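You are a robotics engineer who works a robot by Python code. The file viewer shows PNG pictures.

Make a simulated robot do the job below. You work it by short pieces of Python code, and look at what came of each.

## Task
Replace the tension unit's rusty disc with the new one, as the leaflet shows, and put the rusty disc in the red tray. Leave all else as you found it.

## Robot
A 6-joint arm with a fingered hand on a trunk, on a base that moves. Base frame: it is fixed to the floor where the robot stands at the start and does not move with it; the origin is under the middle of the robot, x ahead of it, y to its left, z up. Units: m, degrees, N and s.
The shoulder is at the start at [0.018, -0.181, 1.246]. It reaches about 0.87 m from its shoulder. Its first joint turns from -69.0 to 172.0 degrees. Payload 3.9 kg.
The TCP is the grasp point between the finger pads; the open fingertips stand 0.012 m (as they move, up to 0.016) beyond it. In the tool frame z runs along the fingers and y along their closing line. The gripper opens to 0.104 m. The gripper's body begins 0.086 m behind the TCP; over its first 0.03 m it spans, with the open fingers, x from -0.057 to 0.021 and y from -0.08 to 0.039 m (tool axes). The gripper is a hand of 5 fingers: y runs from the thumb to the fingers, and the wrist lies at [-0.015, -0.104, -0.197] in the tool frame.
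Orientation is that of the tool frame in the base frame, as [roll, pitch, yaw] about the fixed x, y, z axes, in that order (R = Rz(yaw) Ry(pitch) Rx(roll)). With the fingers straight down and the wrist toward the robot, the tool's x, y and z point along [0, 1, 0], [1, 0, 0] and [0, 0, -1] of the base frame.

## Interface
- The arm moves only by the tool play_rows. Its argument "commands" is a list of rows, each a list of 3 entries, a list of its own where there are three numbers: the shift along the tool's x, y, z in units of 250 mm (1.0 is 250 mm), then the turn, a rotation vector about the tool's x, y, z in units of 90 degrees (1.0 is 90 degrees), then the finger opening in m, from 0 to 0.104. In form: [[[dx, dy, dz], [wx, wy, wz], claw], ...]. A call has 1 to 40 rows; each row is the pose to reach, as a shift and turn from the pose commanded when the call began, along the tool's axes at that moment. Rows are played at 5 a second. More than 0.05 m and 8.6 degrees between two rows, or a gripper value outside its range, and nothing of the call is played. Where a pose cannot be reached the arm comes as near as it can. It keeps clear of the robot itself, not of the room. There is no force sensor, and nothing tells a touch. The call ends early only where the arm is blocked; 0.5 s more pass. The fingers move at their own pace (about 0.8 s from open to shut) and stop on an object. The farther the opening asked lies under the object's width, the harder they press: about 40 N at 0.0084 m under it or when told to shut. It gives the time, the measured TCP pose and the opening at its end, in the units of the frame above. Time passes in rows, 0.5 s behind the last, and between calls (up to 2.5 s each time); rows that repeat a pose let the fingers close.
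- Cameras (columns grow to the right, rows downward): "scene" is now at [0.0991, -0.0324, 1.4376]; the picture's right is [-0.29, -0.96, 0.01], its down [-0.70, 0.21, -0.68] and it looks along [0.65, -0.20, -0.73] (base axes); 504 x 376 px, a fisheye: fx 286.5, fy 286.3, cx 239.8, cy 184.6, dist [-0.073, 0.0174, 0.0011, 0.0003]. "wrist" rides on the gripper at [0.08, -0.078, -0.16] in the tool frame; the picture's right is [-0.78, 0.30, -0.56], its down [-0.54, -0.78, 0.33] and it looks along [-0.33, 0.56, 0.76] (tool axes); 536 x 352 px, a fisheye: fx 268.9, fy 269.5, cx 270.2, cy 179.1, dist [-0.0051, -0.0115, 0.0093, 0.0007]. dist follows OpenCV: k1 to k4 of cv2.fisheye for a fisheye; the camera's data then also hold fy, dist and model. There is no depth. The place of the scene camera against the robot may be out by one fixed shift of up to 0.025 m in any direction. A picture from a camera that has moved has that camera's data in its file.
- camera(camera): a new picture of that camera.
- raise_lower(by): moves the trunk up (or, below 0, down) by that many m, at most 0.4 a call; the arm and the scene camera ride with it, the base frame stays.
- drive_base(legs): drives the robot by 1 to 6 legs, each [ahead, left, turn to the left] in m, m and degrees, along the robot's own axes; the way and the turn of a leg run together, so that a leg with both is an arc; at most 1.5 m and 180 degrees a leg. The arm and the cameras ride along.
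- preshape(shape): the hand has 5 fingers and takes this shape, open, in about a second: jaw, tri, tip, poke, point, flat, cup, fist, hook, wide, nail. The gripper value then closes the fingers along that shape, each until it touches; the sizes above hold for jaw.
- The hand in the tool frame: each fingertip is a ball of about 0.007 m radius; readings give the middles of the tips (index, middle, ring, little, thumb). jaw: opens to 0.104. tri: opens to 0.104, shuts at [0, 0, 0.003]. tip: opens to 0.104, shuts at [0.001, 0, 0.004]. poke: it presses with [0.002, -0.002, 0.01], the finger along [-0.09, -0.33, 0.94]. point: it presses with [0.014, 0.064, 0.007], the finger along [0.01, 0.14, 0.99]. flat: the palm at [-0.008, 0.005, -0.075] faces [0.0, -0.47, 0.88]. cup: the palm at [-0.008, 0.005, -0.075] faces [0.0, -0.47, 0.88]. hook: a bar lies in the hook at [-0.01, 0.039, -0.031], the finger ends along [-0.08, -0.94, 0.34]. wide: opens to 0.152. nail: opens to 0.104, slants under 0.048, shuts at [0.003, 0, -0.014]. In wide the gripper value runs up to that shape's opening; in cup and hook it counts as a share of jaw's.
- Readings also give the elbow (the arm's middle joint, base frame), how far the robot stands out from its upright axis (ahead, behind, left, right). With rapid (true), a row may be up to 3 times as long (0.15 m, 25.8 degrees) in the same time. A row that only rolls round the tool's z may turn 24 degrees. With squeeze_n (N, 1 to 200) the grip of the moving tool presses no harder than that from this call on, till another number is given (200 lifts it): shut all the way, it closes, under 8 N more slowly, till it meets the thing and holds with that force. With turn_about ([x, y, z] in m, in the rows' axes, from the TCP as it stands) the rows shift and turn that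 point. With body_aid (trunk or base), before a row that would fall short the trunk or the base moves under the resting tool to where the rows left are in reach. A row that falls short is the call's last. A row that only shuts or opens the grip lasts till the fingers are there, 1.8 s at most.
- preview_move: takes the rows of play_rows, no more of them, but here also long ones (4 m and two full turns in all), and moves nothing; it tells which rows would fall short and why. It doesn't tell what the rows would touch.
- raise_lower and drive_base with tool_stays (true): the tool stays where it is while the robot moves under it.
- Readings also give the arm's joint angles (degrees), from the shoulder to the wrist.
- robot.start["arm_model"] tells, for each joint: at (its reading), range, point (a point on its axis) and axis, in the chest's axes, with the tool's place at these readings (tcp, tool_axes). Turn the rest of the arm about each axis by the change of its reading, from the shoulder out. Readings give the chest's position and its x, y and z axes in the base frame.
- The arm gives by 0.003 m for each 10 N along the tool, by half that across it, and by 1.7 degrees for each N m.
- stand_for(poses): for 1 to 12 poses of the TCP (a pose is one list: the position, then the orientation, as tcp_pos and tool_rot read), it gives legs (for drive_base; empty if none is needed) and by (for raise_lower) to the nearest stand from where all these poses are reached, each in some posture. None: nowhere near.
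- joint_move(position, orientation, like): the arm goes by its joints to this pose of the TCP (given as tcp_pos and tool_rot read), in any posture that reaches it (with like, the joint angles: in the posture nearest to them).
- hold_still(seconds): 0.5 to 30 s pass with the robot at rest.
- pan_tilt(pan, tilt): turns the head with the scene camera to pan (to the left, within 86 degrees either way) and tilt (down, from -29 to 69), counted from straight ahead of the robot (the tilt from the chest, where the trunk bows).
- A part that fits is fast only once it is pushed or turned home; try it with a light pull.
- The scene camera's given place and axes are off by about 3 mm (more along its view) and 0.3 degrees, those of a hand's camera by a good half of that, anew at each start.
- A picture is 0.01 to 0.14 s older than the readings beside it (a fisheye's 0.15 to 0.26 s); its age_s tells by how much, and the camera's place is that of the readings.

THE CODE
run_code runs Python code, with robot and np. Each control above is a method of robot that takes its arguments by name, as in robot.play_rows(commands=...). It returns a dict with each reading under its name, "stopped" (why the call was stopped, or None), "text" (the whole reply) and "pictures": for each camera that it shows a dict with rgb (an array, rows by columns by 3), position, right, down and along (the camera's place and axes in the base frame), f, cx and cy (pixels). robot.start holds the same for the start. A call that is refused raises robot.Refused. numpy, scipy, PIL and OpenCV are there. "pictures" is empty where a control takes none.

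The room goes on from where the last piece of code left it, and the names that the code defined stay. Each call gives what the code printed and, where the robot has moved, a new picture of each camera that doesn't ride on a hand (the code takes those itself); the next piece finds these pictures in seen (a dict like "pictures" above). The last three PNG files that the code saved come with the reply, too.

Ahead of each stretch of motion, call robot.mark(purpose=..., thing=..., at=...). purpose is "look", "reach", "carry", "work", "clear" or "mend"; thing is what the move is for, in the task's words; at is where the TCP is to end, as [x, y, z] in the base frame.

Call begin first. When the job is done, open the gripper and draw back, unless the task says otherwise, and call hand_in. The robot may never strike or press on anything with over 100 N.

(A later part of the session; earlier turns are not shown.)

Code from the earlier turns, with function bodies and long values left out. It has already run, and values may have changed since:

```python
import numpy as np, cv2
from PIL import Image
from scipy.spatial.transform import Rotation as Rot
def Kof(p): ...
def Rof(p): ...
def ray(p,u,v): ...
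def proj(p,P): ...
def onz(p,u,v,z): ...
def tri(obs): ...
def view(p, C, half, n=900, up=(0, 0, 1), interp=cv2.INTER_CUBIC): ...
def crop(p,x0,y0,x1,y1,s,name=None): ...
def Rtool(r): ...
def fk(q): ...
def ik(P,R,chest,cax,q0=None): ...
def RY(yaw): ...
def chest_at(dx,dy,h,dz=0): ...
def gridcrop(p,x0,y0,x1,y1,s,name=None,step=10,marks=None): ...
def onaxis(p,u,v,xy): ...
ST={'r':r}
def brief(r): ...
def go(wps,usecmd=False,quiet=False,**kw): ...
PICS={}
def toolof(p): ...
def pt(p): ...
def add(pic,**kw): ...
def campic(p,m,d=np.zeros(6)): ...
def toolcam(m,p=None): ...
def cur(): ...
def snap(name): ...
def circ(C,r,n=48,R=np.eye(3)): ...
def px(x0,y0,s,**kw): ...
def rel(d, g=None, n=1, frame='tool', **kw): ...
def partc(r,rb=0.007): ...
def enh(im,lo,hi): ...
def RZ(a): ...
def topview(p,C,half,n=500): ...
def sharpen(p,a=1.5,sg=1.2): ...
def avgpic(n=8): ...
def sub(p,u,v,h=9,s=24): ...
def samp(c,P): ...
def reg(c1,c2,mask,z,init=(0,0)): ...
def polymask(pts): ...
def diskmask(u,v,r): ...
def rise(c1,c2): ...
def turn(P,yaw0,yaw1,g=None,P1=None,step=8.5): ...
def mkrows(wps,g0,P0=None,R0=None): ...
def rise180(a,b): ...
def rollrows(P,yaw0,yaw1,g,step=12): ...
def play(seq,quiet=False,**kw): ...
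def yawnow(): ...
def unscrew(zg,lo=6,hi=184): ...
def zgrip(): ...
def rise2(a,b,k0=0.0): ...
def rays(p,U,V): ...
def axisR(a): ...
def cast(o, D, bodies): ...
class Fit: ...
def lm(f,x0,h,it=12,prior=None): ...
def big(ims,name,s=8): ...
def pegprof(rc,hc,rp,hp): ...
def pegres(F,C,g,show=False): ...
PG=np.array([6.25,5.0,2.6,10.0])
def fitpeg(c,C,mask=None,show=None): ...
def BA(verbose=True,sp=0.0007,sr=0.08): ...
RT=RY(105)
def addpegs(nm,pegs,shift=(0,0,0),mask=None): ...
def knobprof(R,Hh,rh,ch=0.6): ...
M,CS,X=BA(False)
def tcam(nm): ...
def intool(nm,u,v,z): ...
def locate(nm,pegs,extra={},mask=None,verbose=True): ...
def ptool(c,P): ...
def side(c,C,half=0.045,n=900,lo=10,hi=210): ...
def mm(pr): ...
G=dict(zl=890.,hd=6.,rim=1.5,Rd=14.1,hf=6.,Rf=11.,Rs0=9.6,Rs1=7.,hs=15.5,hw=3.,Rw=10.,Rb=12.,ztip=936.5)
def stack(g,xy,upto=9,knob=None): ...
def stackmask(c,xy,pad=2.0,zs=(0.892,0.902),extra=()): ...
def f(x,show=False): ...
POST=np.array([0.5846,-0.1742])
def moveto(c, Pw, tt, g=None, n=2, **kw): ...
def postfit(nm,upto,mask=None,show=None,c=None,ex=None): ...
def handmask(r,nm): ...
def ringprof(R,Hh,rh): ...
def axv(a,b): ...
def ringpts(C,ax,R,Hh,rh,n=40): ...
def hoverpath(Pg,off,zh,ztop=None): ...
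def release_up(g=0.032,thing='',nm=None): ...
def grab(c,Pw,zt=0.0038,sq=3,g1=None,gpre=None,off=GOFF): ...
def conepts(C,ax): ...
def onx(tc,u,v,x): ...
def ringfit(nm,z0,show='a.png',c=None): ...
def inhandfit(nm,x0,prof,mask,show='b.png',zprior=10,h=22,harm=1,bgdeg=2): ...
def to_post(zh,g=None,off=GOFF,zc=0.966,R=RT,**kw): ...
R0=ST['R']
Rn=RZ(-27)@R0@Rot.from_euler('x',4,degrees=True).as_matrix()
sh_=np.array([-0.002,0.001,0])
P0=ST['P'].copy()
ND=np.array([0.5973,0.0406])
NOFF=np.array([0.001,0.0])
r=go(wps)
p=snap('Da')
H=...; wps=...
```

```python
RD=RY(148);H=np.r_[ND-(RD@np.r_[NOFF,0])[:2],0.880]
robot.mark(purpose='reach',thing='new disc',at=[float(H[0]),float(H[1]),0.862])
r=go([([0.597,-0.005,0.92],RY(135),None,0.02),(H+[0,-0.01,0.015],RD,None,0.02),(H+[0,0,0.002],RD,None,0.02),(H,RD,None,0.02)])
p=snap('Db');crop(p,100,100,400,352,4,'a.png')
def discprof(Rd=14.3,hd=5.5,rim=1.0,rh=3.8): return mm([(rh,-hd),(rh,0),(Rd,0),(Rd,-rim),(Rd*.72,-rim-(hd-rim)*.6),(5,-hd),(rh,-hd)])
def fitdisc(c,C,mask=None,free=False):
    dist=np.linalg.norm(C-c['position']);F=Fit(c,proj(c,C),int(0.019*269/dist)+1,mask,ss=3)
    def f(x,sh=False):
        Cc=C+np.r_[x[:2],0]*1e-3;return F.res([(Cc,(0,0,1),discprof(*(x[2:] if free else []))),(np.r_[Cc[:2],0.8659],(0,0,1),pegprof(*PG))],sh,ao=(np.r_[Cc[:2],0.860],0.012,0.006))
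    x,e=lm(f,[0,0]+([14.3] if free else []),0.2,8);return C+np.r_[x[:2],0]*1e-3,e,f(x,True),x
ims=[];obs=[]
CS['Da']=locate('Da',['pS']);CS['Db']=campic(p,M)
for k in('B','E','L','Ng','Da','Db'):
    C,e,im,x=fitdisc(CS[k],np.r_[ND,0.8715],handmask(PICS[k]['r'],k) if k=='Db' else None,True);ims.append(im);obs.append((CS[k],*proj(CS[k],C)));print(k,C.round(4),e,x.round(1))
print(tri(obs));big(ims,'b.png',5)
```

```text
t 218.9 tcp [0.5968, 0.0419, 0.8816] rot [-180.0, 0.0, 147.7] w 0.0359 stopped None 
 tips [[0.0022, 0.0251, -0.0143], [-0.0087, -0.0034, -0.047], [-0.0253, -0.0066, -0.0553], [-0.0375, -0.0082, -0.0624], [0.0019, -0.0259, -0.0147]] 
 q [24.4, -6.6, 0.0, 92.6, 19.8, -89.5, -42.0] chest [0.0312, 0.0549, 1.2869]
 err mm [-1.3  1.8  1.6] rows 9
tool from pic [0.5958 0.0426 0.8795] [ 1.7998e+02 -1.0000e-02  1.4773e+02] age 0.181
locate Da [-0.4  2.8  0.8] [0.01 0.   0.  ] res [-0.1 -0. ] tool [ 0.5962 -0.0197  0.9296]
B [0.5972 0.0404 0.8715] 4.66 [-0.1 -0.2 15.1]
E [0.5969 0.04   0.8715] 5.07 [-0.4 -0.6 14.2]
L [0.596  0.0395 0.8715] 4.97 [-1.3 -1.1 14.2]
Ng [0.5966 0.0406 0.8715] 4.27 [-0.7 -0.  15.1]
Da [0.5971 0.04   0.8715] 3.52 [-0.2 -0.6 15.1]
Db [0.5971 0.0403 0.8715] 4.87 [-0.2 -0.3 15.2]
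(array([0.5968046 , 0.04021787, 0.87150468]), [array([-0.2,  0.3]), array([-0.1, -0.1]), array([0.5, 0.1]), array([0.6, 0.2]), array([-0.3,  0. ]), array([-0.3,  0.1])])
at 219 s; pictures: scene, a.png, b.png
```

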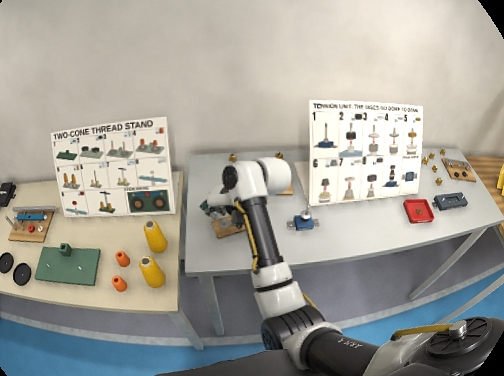

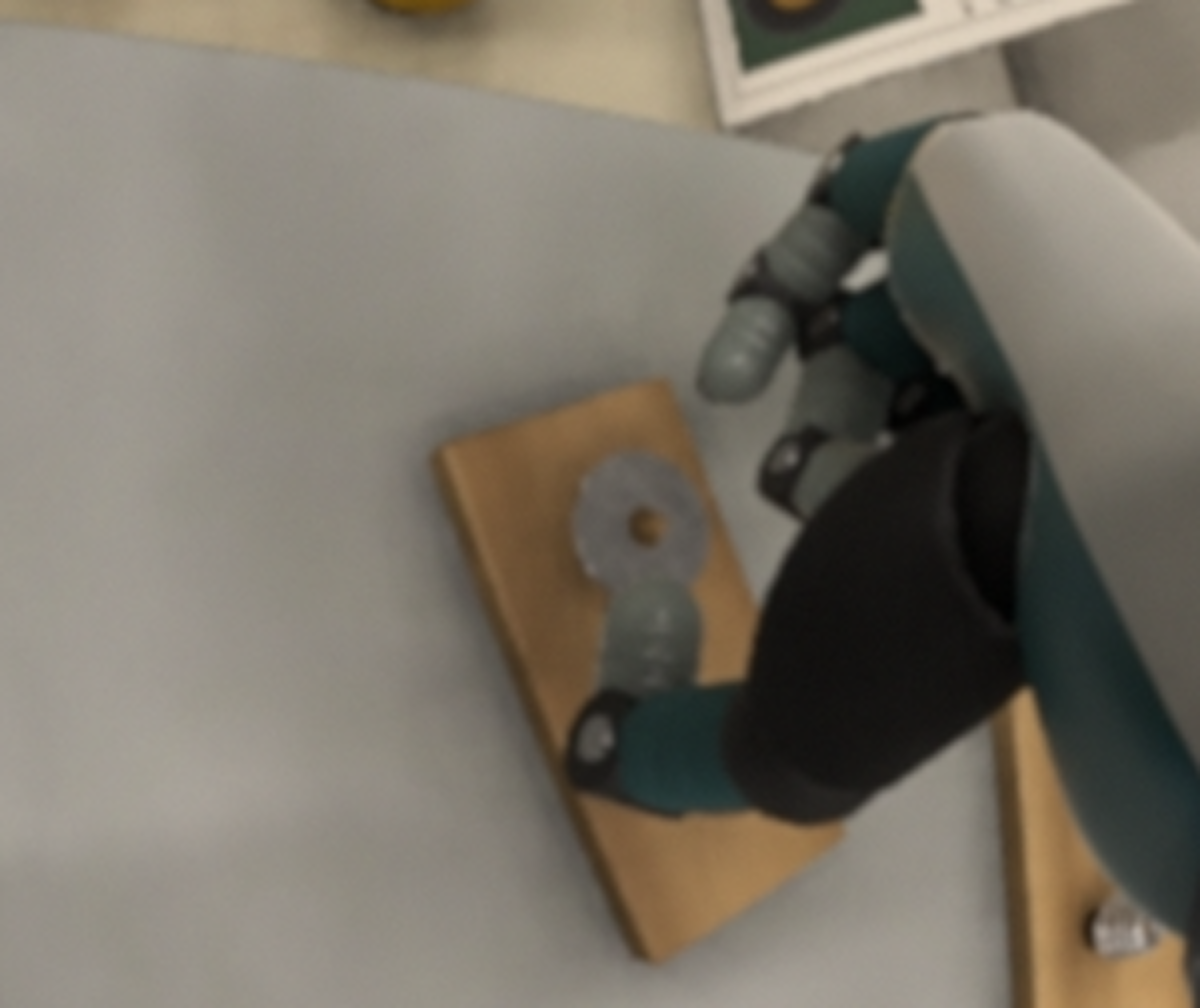

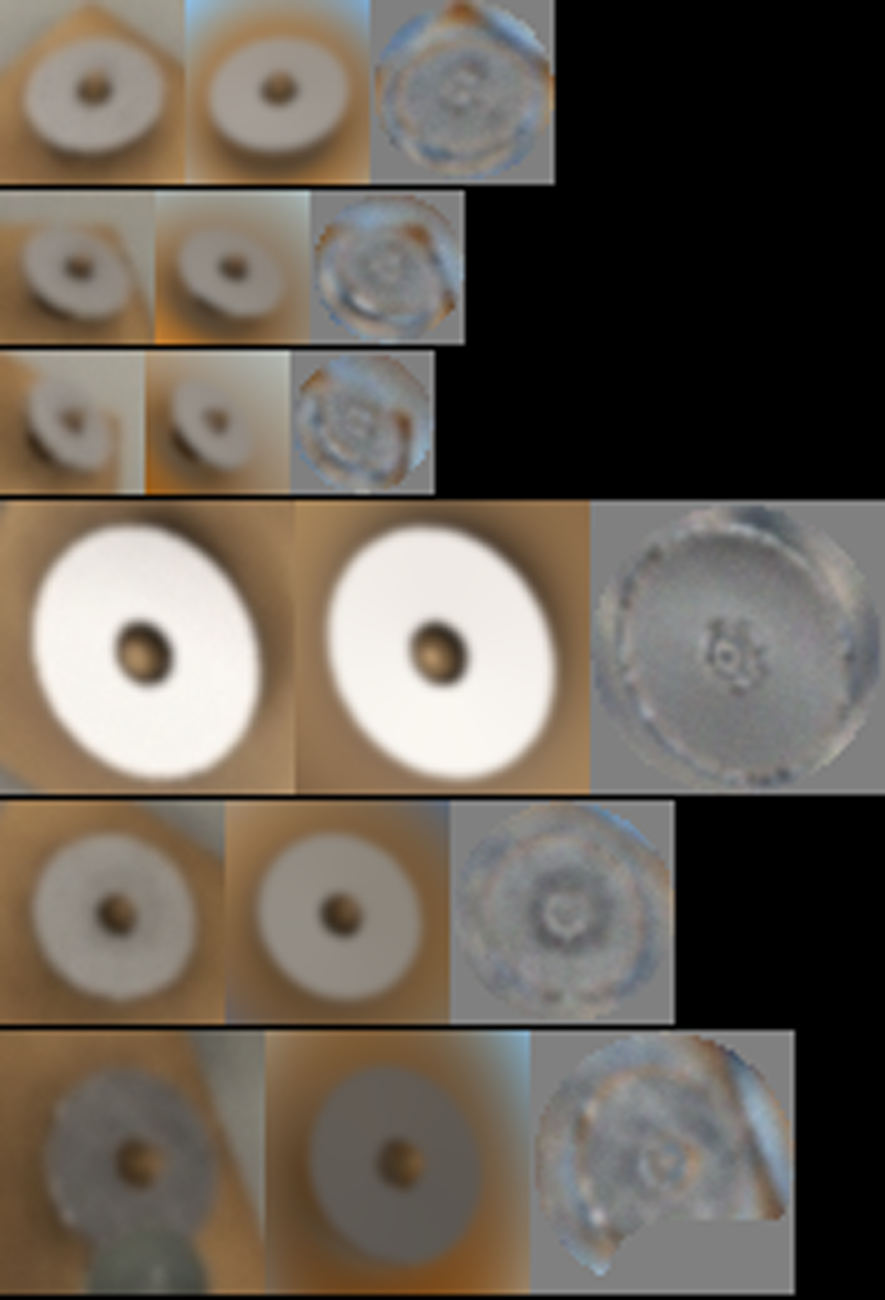

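```python
c=campic(p,M,np.r_[0,0,0.001,0,0,0]);C,e,im,x=fitdisc(c,np.r_[ND,0.8715],handmask(r,'Db'),True);pk=ptool(c,C);print((pk*1e3).round(1))
d=pk-np.array([0.0009,-0.0001,-0.0107]);P1=ST['P']+ST['R']@d
r=go([(P1+[0,0,0.009],None,0.037,0.012),(P1+[0,0,0.002],None,0.037,0.008),(P1,None,0.037,0.01)],usecmd=True)
p=snap('Dc');c=campic(p,M);C,e,im,x=fitdisc(c,np.r_[ND,0.8715],handmask(r,'Dc'),True);pk=ptool(c,C);print((pk*1e3).round(1))
Image.fromarray(enh(gridcrop(p,230,180,305,265,10),10,170)).save('a.png')
```

```text
[-2.7 -0.9  9. ]
t 219.9 tcp [0.6, 0.0398, 0.8609] rot [-179.9, 0.0, 147.7] w 0.0367 stopped None 
 tips [[0.0019, 0.0261, -0.0147], [-0.0087, -0.0034, -0.047], [-0.0253, -0.0066, -0.0553], [-0.0375, -0.0082, -0.0624], [0.0019, -0.0259, -0.0147]] 
 q [23.9, -5.8, 0.0, 89.7, 20.6, -86.4, -43.2] chest [0.0312, 0.0549, 1.2869]
 err mm [-0.8  2.3  0.6] rows 3
tool from pic [0.5972 0.0399 0.86  ] [ 1.7996e+02 -1.0000e-02  1.4759e+02] age 0.167
[  1.5  -0.8 -11.5]
at 220 s; pictures: scene, a.png
```

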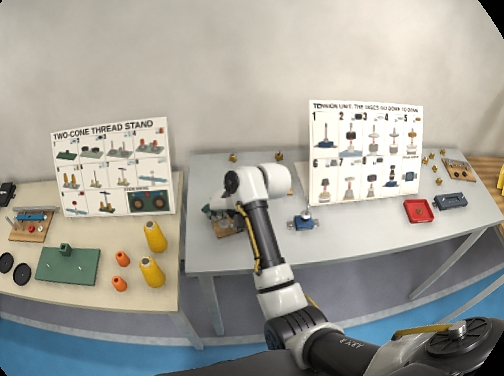

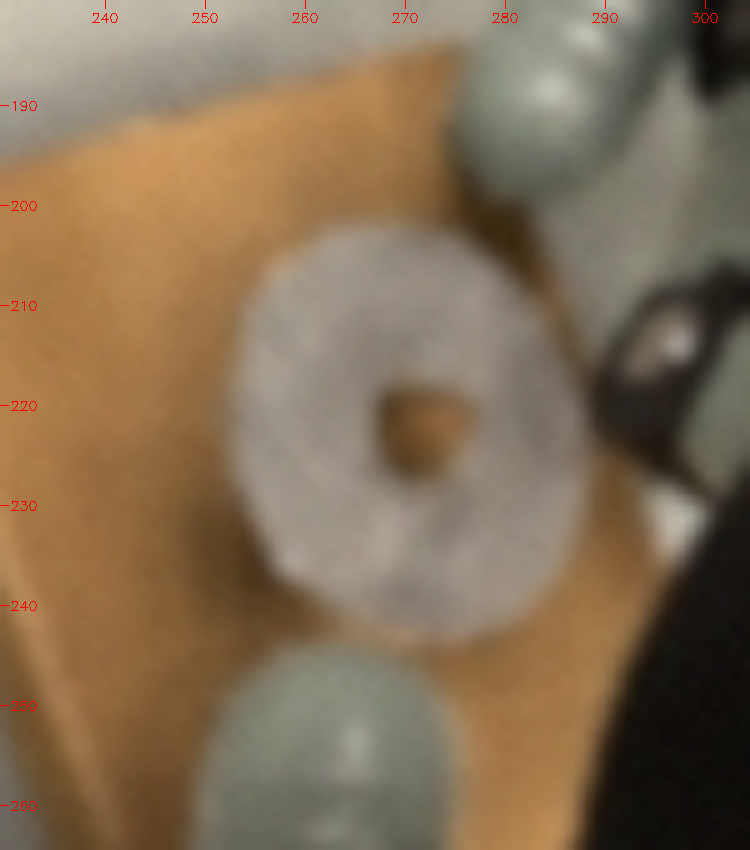

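```python
P1=ST['P']+[0,0,0.0004]
r=go([(P1,None,0.0,0.01),(P1,None,0.0,0.01)],usecmd=True,squeeze_n=5,quiet=True)
robot.mark(purpose='carry',thing='new disc',at=[0.585,-0.175,0.893])
r=go([(P1+[0,0,0.002],None,0.0,0.01),(P1+[0,0,0.022],None,0.0,0.006),(P1+[0,0,0.025],None,0.0,0.004)],usecmd=True)
p=snap('Dd');Image.fromarray(enh(gridcrop(p,220,180,305,265,10),10,170)).save('a.png')
```

```text
err mm [-1.6  2.4  0.9] rows 2
t 223.1 tcp [0.5993, 0.0394, 0.8871] rot [-179.9, 0.0, 147.7] w 0.0218 stopped None 
 tips [[0.0023, 0.0181, -0.0136], [-0.0094, -0.0035, -0.0571], [-0.0257, -0.0064, -0.0628], [-0.0372, -0.0057, -0.0683], [0.0027, -0.0201, -0.015]] 
 q [25.1, -6.1, 0.0, 92.7, 20.3, -90.4, -41.5] chest [0.0313, 0.0548, 1.2869]
 err mm [-1.5  1.9  1.4] rows 6
tool from pic [0.598  0.0406 0.8871] [-1.7995e+02 -5.0000e-02  1.4765e+02] age 0.173
at 223 s; pictures: scene, a.png
```

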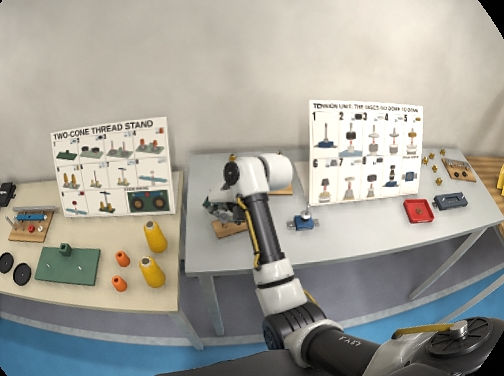

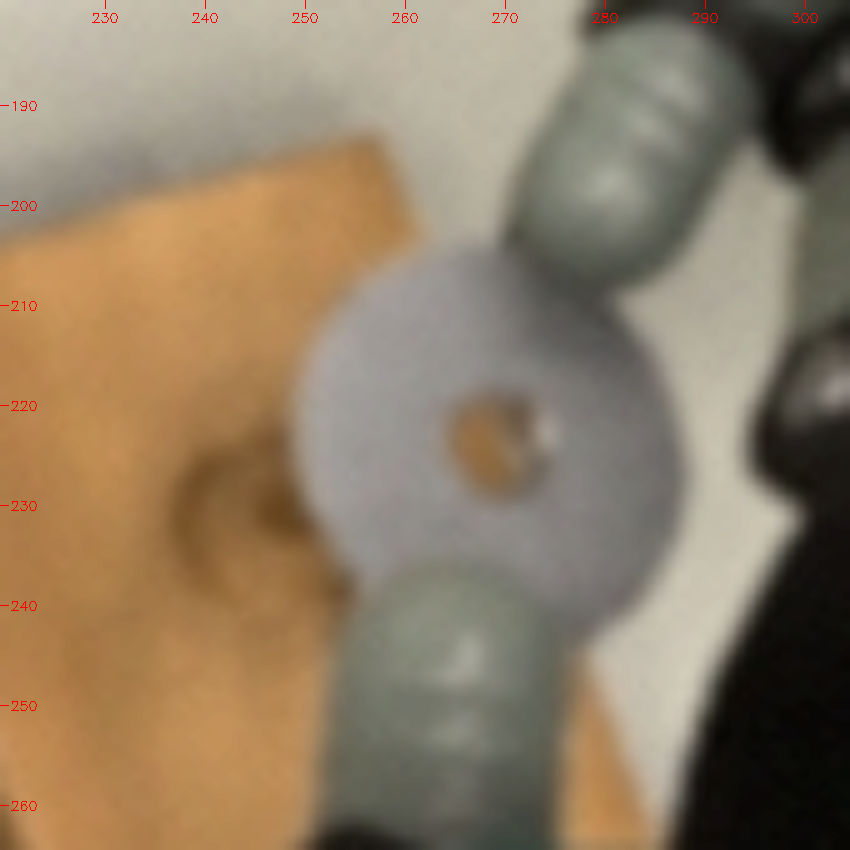

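```python
H=np.r_[POST-(RT@np.array([0.001,-0.0005,0]))[:2],0.952]
wps=[([0.598,0.025,0.90],RY(146),None,0.015),([0.594,-0.04,0.94],RY(133),None,0.03),([0.588,-0.12,0.96],RY(113),None,0.03),(H+[0,0.006,0.005],RT,None,0.025),(H+[0,0,0.001],RT,None,0.02),(H,RT,None,0.02)]
t=robot.preview_move(commands=mkrows(wps,0.0)[0])['text'];print(t[:100]);assert t.startswith('every')
r=go(wps)
p=snap('De');c=locate('De',['pS','pNR']);Image.fromarray(enh(gridcrop(p,200,180,305,275,10,marks=proj(c,[[*POST,0.9365],[*POST,0.897]])),10,170)).save('a.png')
mk=~(diskmask(279,199,11.5)|diskmask(264.5,248,13.5))
x=inhandfit('Dd',[*(intool('Dd',268.5,224,-0.0095)*1e3),12,0,15,5.5,1.0,3.7],lambda g:discprof(*g),mk&~polymask([(230,215),(247,215),(249,232),(254,241),(230,245)]),h=24)
```

```text
every row is in reach
fingertips at the last pose, as now bent (base frame): [[0.604, -0.169, 0.965]
t 225.9 tcp [0.5882, -0.1759, 0.9524] rot [179.9, 0.0, 105.3] w 0.0218 stopped None 
 tips [[0.0023, 0.0181, -0.0136], [-0.0094, -0.0035, -0.0571], [-0.0257, -0.0064, -0.0628], [-0.0372, -0.0057, -0.0683], [0.0027, -0.0201, -0.015]] 
 q [12.6, 26.5, 0.0, 114.2, 27.0, -86.2, 6.0] chest [0.0301, 0.0518, 1.2867]
 err mm [ 2.9 -0.9  0.4] rows 12
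tool from pic [ 0.5873 -0.1751  0.9509] [ 1.7989e+02 -5.0000e-02  1.0529e+02] age 0.196
locate De [0.1 0.1 1.8] [-0.   -0.02  0.03] res [-0.4  0.1  0.5 -0.2] tool [ 0.5875 -0.175   0.9527]
in hand [ 0.6 -0.  -9.5  1.7  0.2 15.   5.   2.8  5.3] 5.97
at 226 s; pictures: scene, a.png, b.png
```

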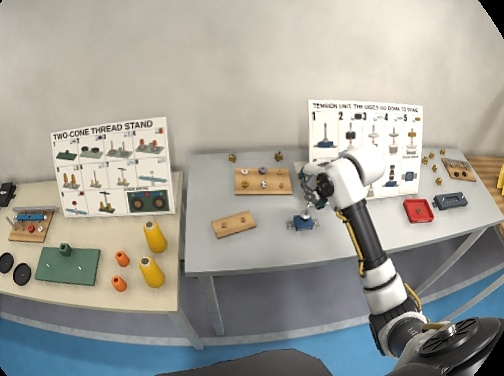

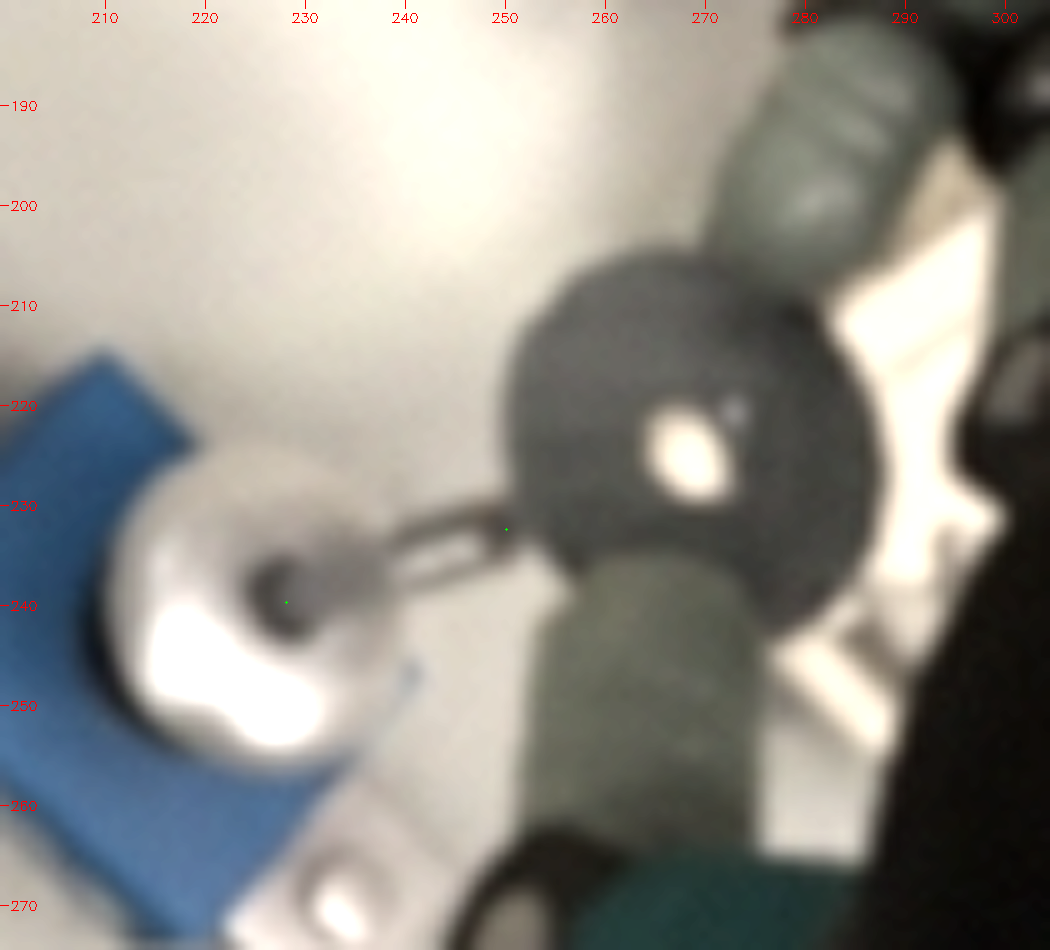

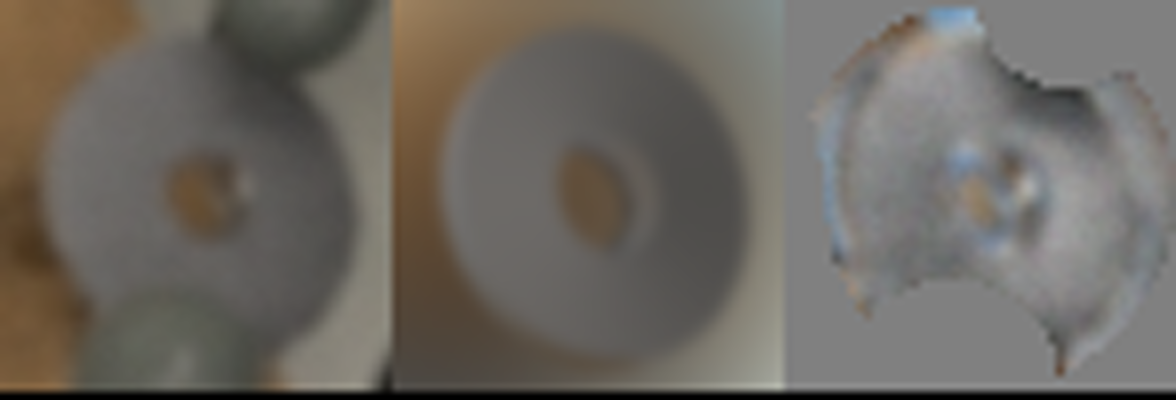

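```python
mk=~(diskmask(279,198,11.5)|diskmask(264.5,248,13.5))&~polymask([(230,225),(250,227),(252,234),(254,238),(230,245)])&~polymask([(278,200),(300,190),(300,212),(286,213)])
x=inhandfit('De',[*(intool('De',268.7,224,-0.0095)*1e3),5,0,3.8],lambda g:discprof(15,5.3,1.0,g[0]),mk,h=24,bgdeg=3)
ax=axv(x[3],x[4]);ax/=np.linalg.norm(ax);bot=x[:3]-ax*5.3;print('hole bottom',bot.round(1))
G.update(Rd=15.0)
xy=postfit('De',3,~diskmask(268,224,19.5)&~polymask([(251,235),(290,235),(290,280),(240,280),(251,260)]),'c.png');print('post tip in tool',(ptool(c,[*xy,0.9365])*1e3).round(1))
```

```text
in hand [ 1.  -0.9 -8.9  7.2 -4.5  3.5] 7.19
hole bottom [ 0.4 -0.5 -3.6]
post offset [-0.9  0. ] 12.13
post tip in tool [ 1.7 -3.4 16.2]
at 226 s; pictures: b.png, c.png
```

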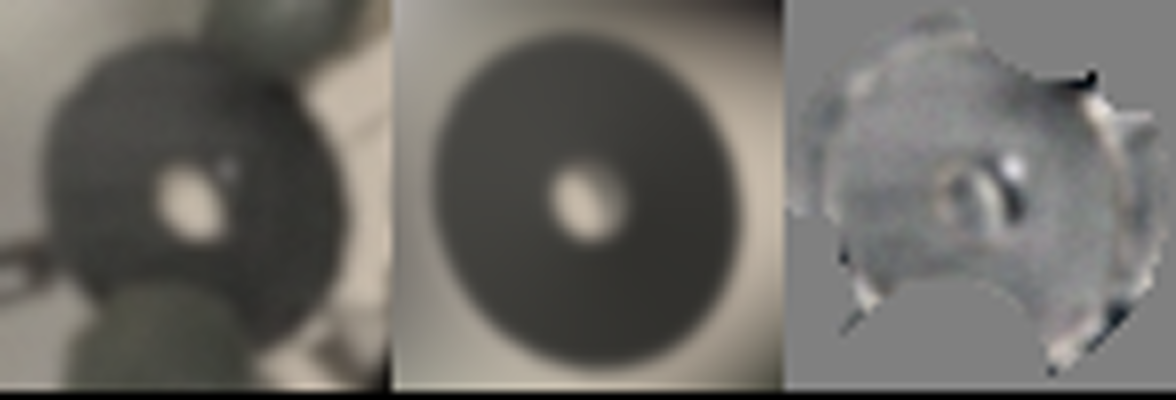

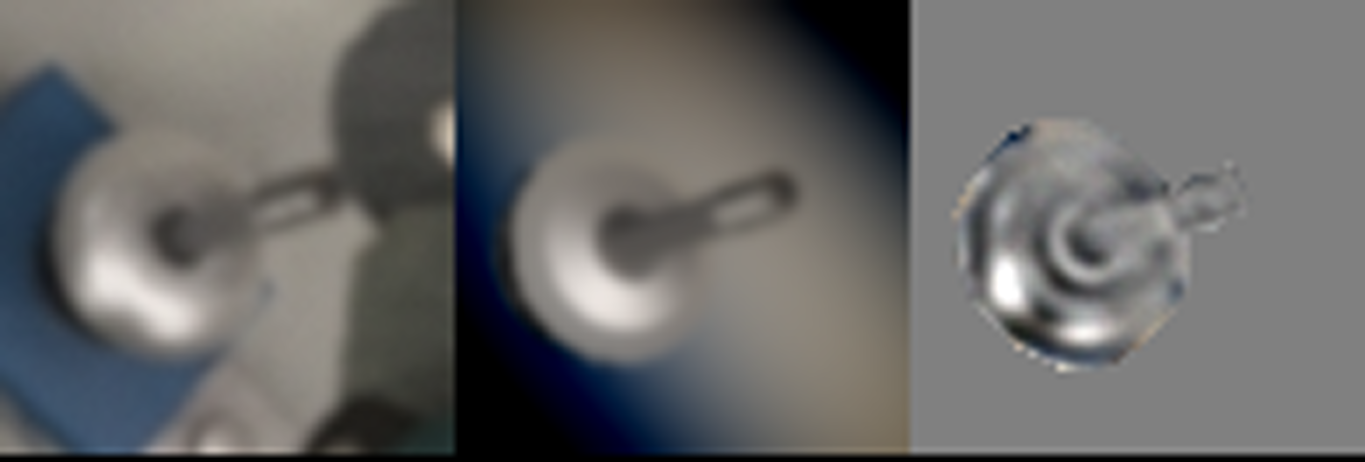

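```python
import inspect
p=PICS['De'];tc=tcam('De')
print(p['r']['tcp_pos'],p['r']['fingertips'])
Image.fromarray(cv2.resize(p['rgb'],None,fx=2,fy=2,interpolation=cv2.INTER_CUBIC)).save('a.png')
u,v=proj(tc,np.array([0,0,0.0]));print(u,v)
gridcrop(p,int(u)-55,int(v)-50,int(u)+55,int(v)+60,8,'b.png')
```

```text
[0.5882, -0.1759, 0.9524] [[0.0023, 0.0181, -0.0136], [-0.0094, -0.0035, -0.0571], [-0.0257, -0.0064, -0.0628], [-0.0372, -0.0057, -0.0683], [0.0027, -0.0201, -0.015]]
264.0125090431325 226.50225111142402
at 226 s; pictures: a.png, b.png
```

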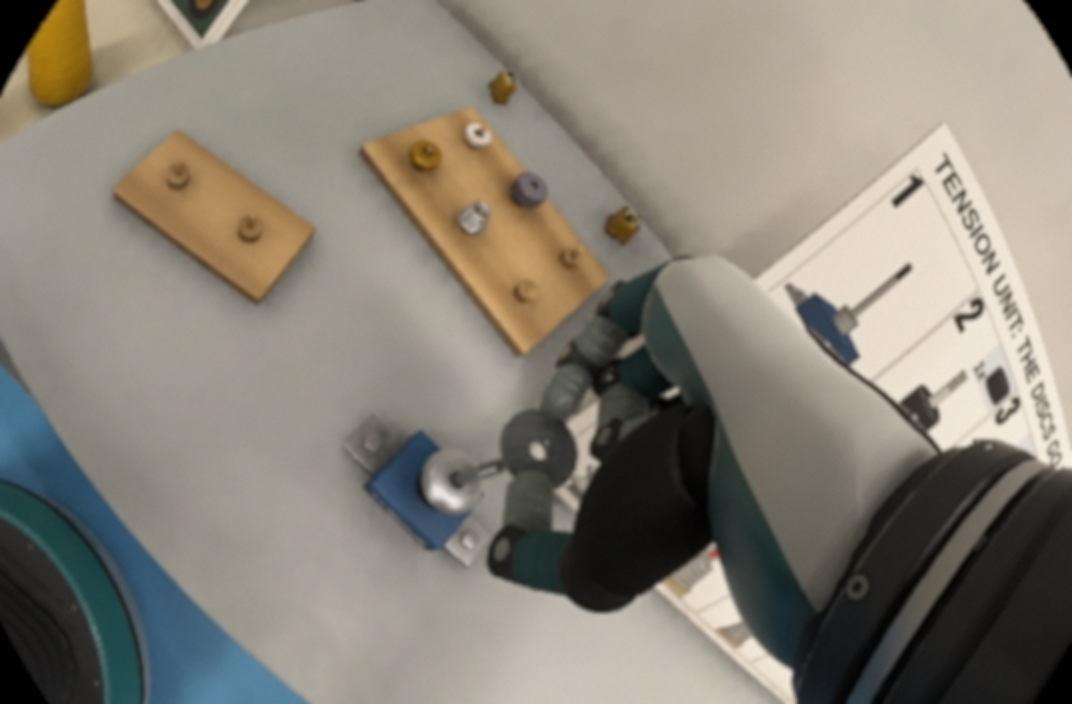

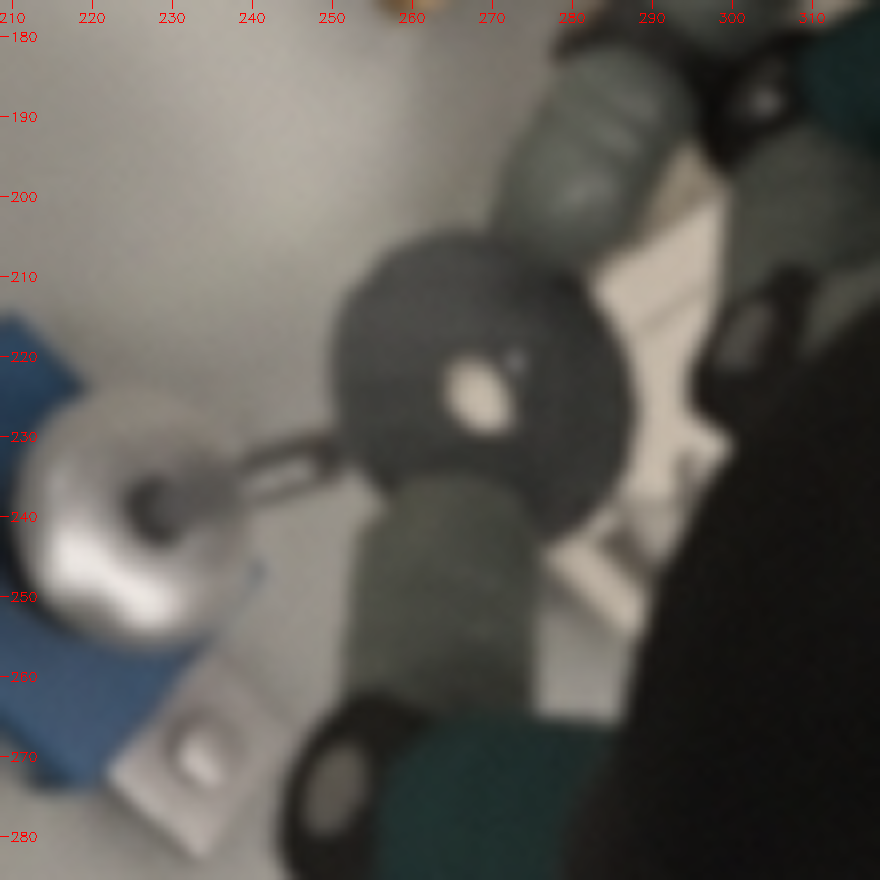

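```python
P1=ST['P']+ST['R']@np.array([0.0012,-0.0025,0.0175])
robot.mark(purpose='carry',thing='new disc',at=[0.5828,-0.1737,0.894])
r=go([(P1+[0,0,0.007],None,None,0.012),(P1+[0,0,0.001],None,None,0.01),(P1,None,None,0.01)],usecmd=True)
snap('Df');c=locate('Df',['pS','pNR'])
print('post tip in tool',(ptool(c,[*POST,0.9365])*1e3).round(1))
p=PICS['Df'];tc=tcam('Df')
gridcrop(p,225,190,305,270,11,'b.png',marks=[proj(c,np.array([*POST,0.9365])),proj(tc,np.array([.0004,-.0005,-.0036])),proj(tc,np.array([.001,-.0009,-.0089]))])
```

```text
t 226.9 tcp [0.5842, -0.175, 0.9336] rot [179.9, 0.0, 105.4] w 0.0218 stopped None 
 tips [[0.0023, 0.0181, -0.0136], [-0.0094, -0.0035, -0.0571], [-0.0249, -0.0058, -0.0638], [-0.0372, -0.0057, -0.0683], [0.0027, -0.0201, -0.015]] 
 q [10.7, 25.6, 0.0, 113.1, 25.9, -83.6, 5.1] chest [0.0301, 0.0518, 1.2867]
 err mm [ 1.6 -0.5 -0.9] rows 3
tool from pic [ 0.5833 -0.1732  0.9322] [ 1.7991e+02 -1.0000e-02  1.0530e+02] age 0.164
locate Df [ 1.  -1.1  1.9] [-0.01 -0.04  0.03] res [-0.1  0.2  0.5 -0.5] tool [ 0.5843 -0.1742  0.9341]
post tip in tool [-0.   0.3 -2.4]
at 227 s; pictures: scene, b.png
```

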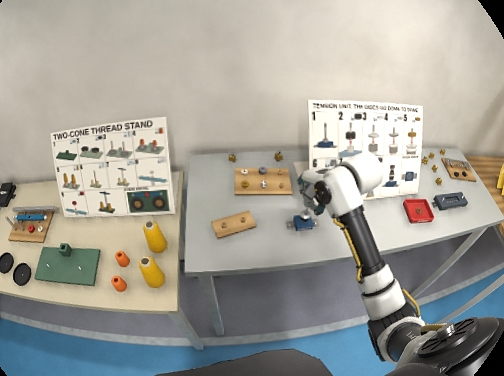

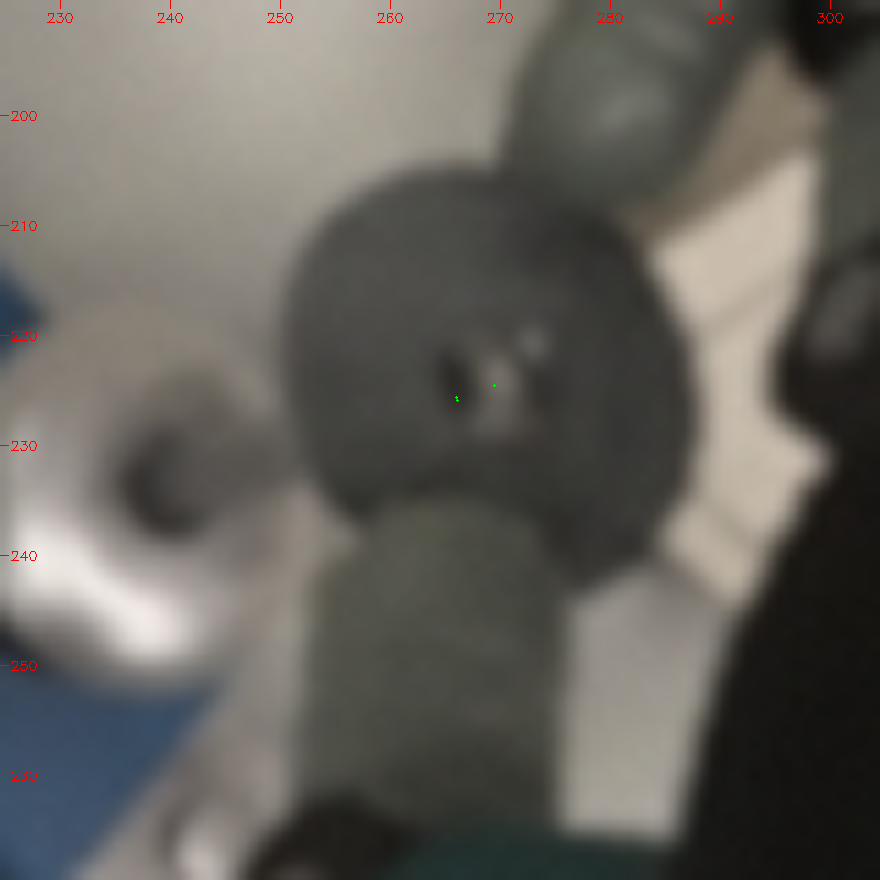

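```python
m=~(diskmask(269,224,22)|polymask([(250,232),(280,232),(280,300),(240,300),(243,268),(250,260)]))
Pp=postfit('Df',3,m,'a.png')
print((ptool(c,[*Pp,0.9365])*1e3).round(1))
im=crop(p,252,208,286,242,24);im=np.clip((im.astype(float)-30)*3,0,255).astype(np.uint8)
def dr(im,pts,x0,y0,s,col):
    for u,v in np.reshape(pts,(-1,2)): cv2.circle(im,(int(round((u-x0+.5)*s)),int(round((v-y0+.5)*s))),1,col,-1)
th=np.linspace(0,2*np.pi,40)
cir=lambda C,r:np.array(C)+np.c_[r*np.cos(th),r*np.sin(th),0*th]
dr(im,[proj(c,q) for q in cir([*POST,0.9365],.0025)],252,208,24,(0,255,0))
dr(im,[proj(tc,q) for q in cir([.0004,-.0005,-.0036],.0036)],252,208,24,(255,0,0))
dr(im,[proj(tc,q) for q in cir([.001,-.0009,-.0089],.0036)],252,208,24,(0,0,255))
Image.fromarray(im).save('b.png')
```

```text
post offset [-1.3 -0.5] 14.28
[-0.2 -1.1 -2.4]
at 227 s; pictures: a.png, b.png
```

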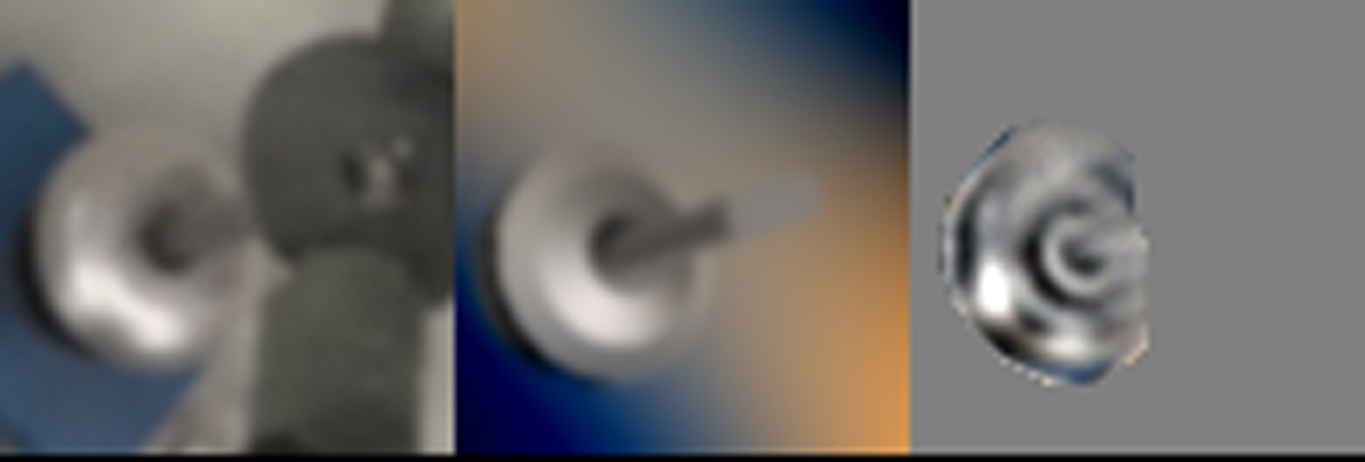

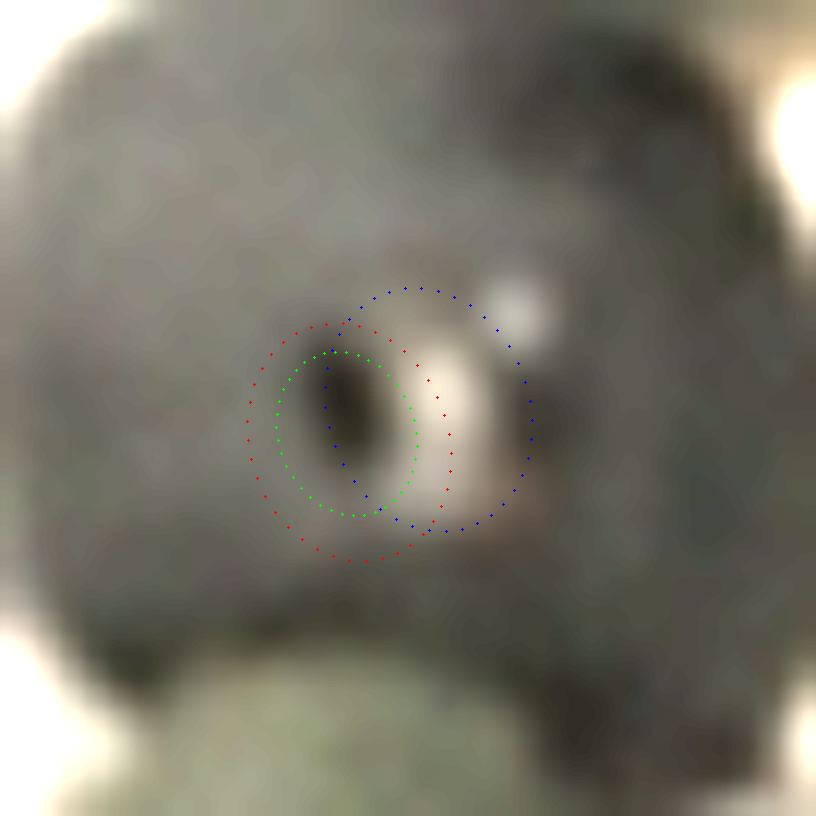

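```python
r=rel([0.0001,0.0005,0.008],None,3)
snap('Dg');c=locate('Dg',['pS','pNR'])
print('post tip in tool',(ptool(c,[*POST,0.9365])*1e3).round(1))
p=PICS['Dg'];tc=tcam('Dg')
gridcrop(p,225,190,305,270,11,'b.png',marks=[proj(c,np.array([*POST,0.9365])),proj(tc,np.array([.0004,-.0005,-.0036])),proj(tc,np.array([.001,-.0009,-.0089]))])
```

```text
t 227.9 tcp [0.5838, -0.1751, 0.9254] rot [179.9, 0.0, 105.3] w 0.0217 stopped None 
 tips [[0.0014, 0.0177, -0.0126], [-0.0094, -0.0035, -0.0571], [-0.0247, -0.0055, -0.064], [-0.0372, -0.0057, -0.0683], [0.0027, -0.0201, -0.015]] 
 q [10.3, 25.0, 0.0, 112.1, 25.3, -82.4, 4.5] chest [0.0299, 0.052, 1.2867]
 err mm [ 0.7 -0.8 -1.1] rows 3
tool from pic [ 0.5836 -0.1741  0.9245] [1.7988e+02 1.0000e-02 1.0538e+02] age 0.183
locate Dg [0.9 0.  2.5] [-0.   -0.04  0.02] res [-0.1  0.1  0.3 -0.3] tool [ 0.5845 -0.174   0.927 ]
post tip in tool [-0.2  0.  -9.5]
at 228 s; pictures: scene, b.png
```

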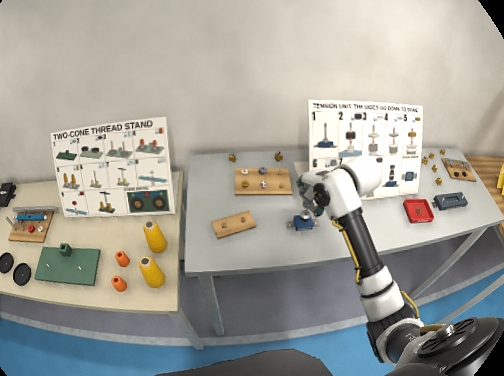

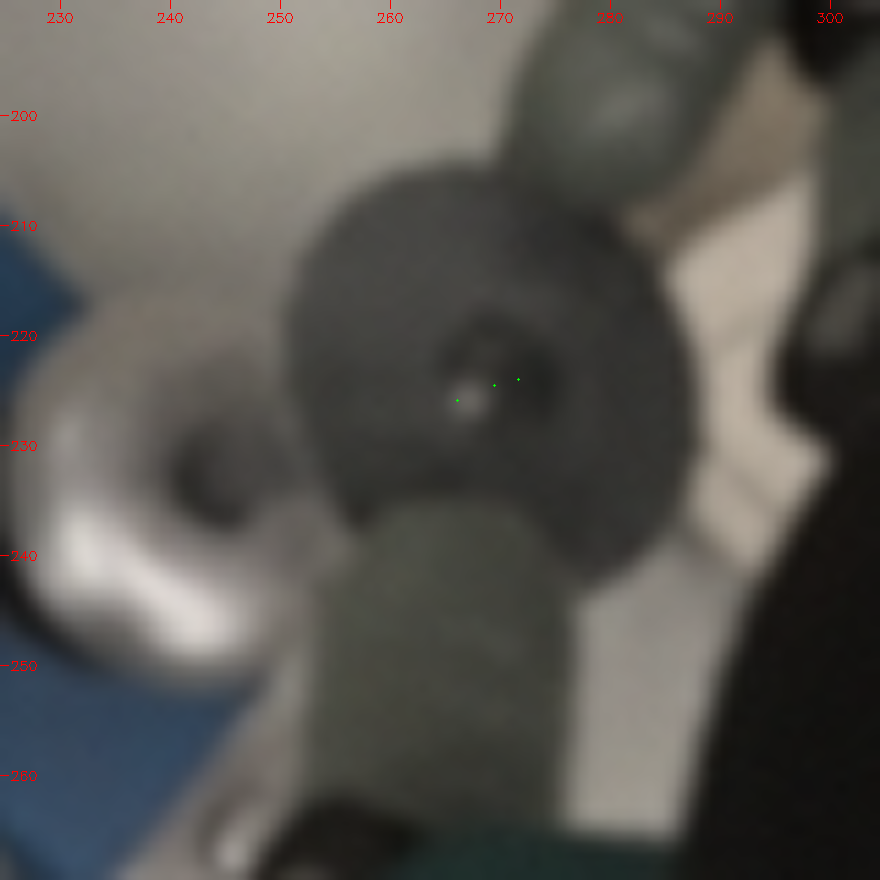

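```python
P0=ST['P'].copy();P1=P0+ST['R']@np.array([-0.0007,0,0.0318])
r=go([(P0+(P1-P0)*np.array([1,1,0.2]),None,None,0.007),(P1+[0,0,0.004],None,None,0.008),(P1+[0,0,0.001],None,None,0.01),(P1,None,None,0.01)],usecmd=True)
snap('Dh');c=locate('Dh',['pS','pNR'])
print('post tip in tool',(ptool(c,[*POST,0.9365])*1e3).round(1),(ptool(c,[*POST,0.903])*1e3).round(1))
p=PICS['Dh'];tc=tcam('Dh')
gridcrop(p,230,180,320,270,10,'b.png',marks=[proj(c,np.array([*POST,0.9365]))]+[proj(c,q) for q in cir([*POST,0.903],.015)])
```

```text
t 229.3 tcp [0.5848, -0.1751, 0.8962] rot [179.9, 0.0, 105.3] w 0.0218 stopped None 
 tips [[0.0014, 0.0177, -0.0126], [-0.0094, -0.0035, -0.0571], [-0.0247, -0.0055, -0.064], [-0.0372, -0.0057, -0.0683], [0.0027, -0.0201, -0.015]] 
 q [8.6, 23.3, 0.0, 108.7, 23.9, -77.8, 2.4] chest [0.0294, 0.0539, 1.2869]
 err mm [ 1.5 -0.1  1.5] rows 6
tool from pic [ 0.5845 -0.1747  0.8958] [1.7980e+02 3.0000e-02 1.0533e+02] age 0.186
locate Dh [-0.2  0.2  0.6] [-0.01 -0.03  0.04] res [-0.1  0.1  0.2 -0.3] tool [ 0.5843 -0.1745  0.8964]
post tip in tool [  0.2   0.5 -40.1] [ 0.2  0.4 -6.6]
at 229 s; pictures: scene, b.png
```

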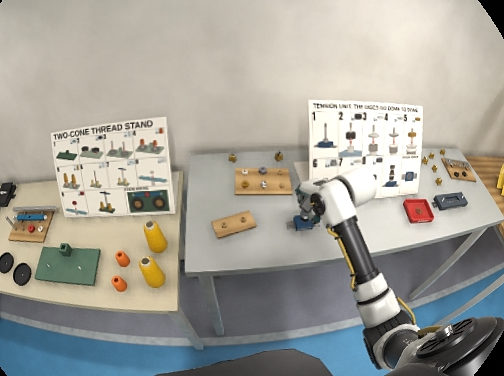

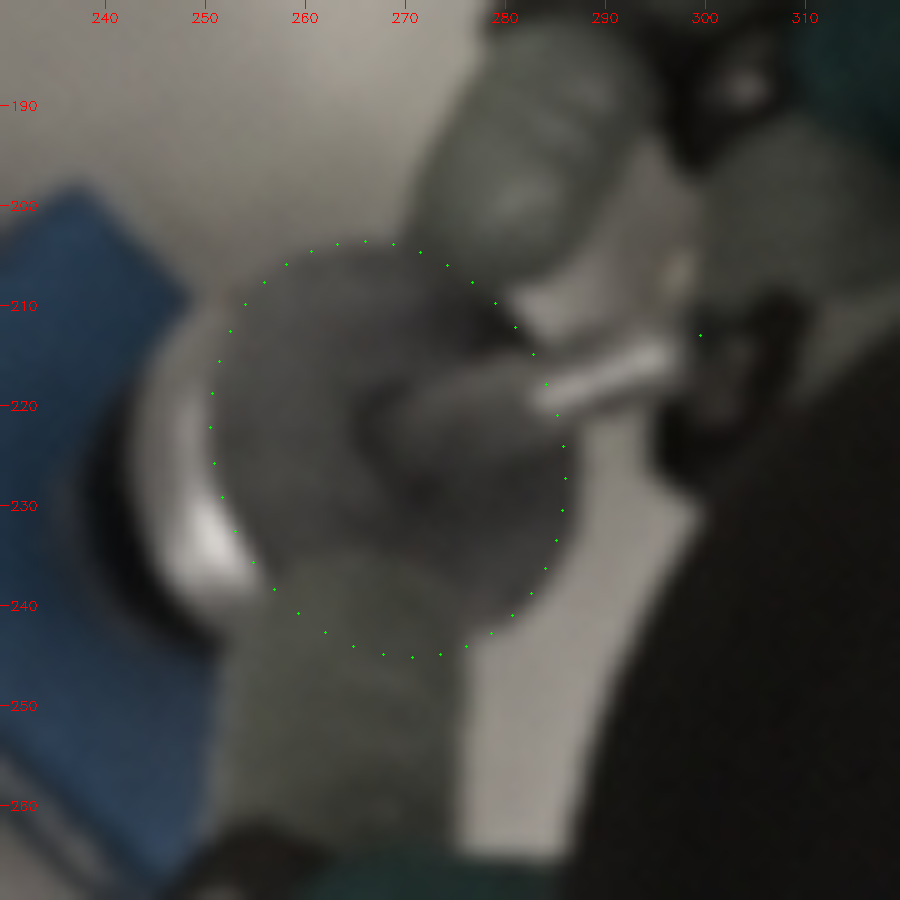

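```python
P0=ST['P'].copy()
robot.mark(purpose='clear',thing='new disc',at=[float(P0[0]),float(P0[1]),0.944])
r=go([(P0+[0,0,-0.0008],None,0.0,0.01),(P0+[0,0,-0.0008],None,0.034,0.01),(P0+[0,0,0.012],None,None,0.013),(np.r_[P0[:2],0.944],None,None,0.02)],usecmd=True,quiet=True)
snap('Di')
Pg=X['pNL'].copy()
off=np.array([0.0007,-0.0003])
H=np.r_[Pg[:2]-(RT@np.r_[off,0])[:2]-[0.001,0],0.882]
robot.mark(purpose='reach',thing='brass ring',at=[float(H[0]),float(H[1]),0.863])
P=ST['P'];d=H-P;d[2]=0;u=d/np.linalg.norm(d)
r=go([(P+u*0.02+[0,0,0.002],RT,None,0.02),(P+d*0.55+[0,0,-0.012],RT,None,0.035),(H-u*0.025+[0,0,0.018],RT,None,0.035),(H-u*0.004+[0,0,0.006],RT,None,0.025),(H+[0,0,0.001],RT,None,0.02),(H,RT,None,0.02)],usecmd=True)
snap('Ra')
p=PICS['Di'];gridcrop(p,200,190,300,280,9,'a.png')
Image.fromarray(cv2.resize(PICS['Ra']['rgb'],None,fx=2,fy=2,interpolation=cv2.INTER_CUBIC)).save('b.png')
```

```text
err mm [ 1.2 -0.9 -0.4] rows 5
tool from pic [ 0.5847 -0.1755  0.9421] [1.7986e+02 2.0000e-02 1.0528e+02] age 0.173
t 233.8 tcp [0.7364, -0.0332, 0.882] rot [179.9, 0.0, 105.4] w 0.0342 stopped None 
 tips [[0.002, 0.0242, -0.014], [-0.0094, -0.004, -0.0486], [-0.0247, -0.0066, -0.0555], [-0.036, -0.008, -0.0624], [0.0019, -0.0247, -0.0159]] 
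 q [40.2, -1.2, 0.0, 62.7, 2.3, -65.1, -5.2] chest [0.0319, 0.0545, 1.286]
 err mm [ 0.8 -0.4  0. ] rows 11
tool from pic [ 0.7372 -0.0302  0.8818] [179.88  -0.   105.38] age 0.178
at 234 s; pictures: scene, a.png, b.png
```

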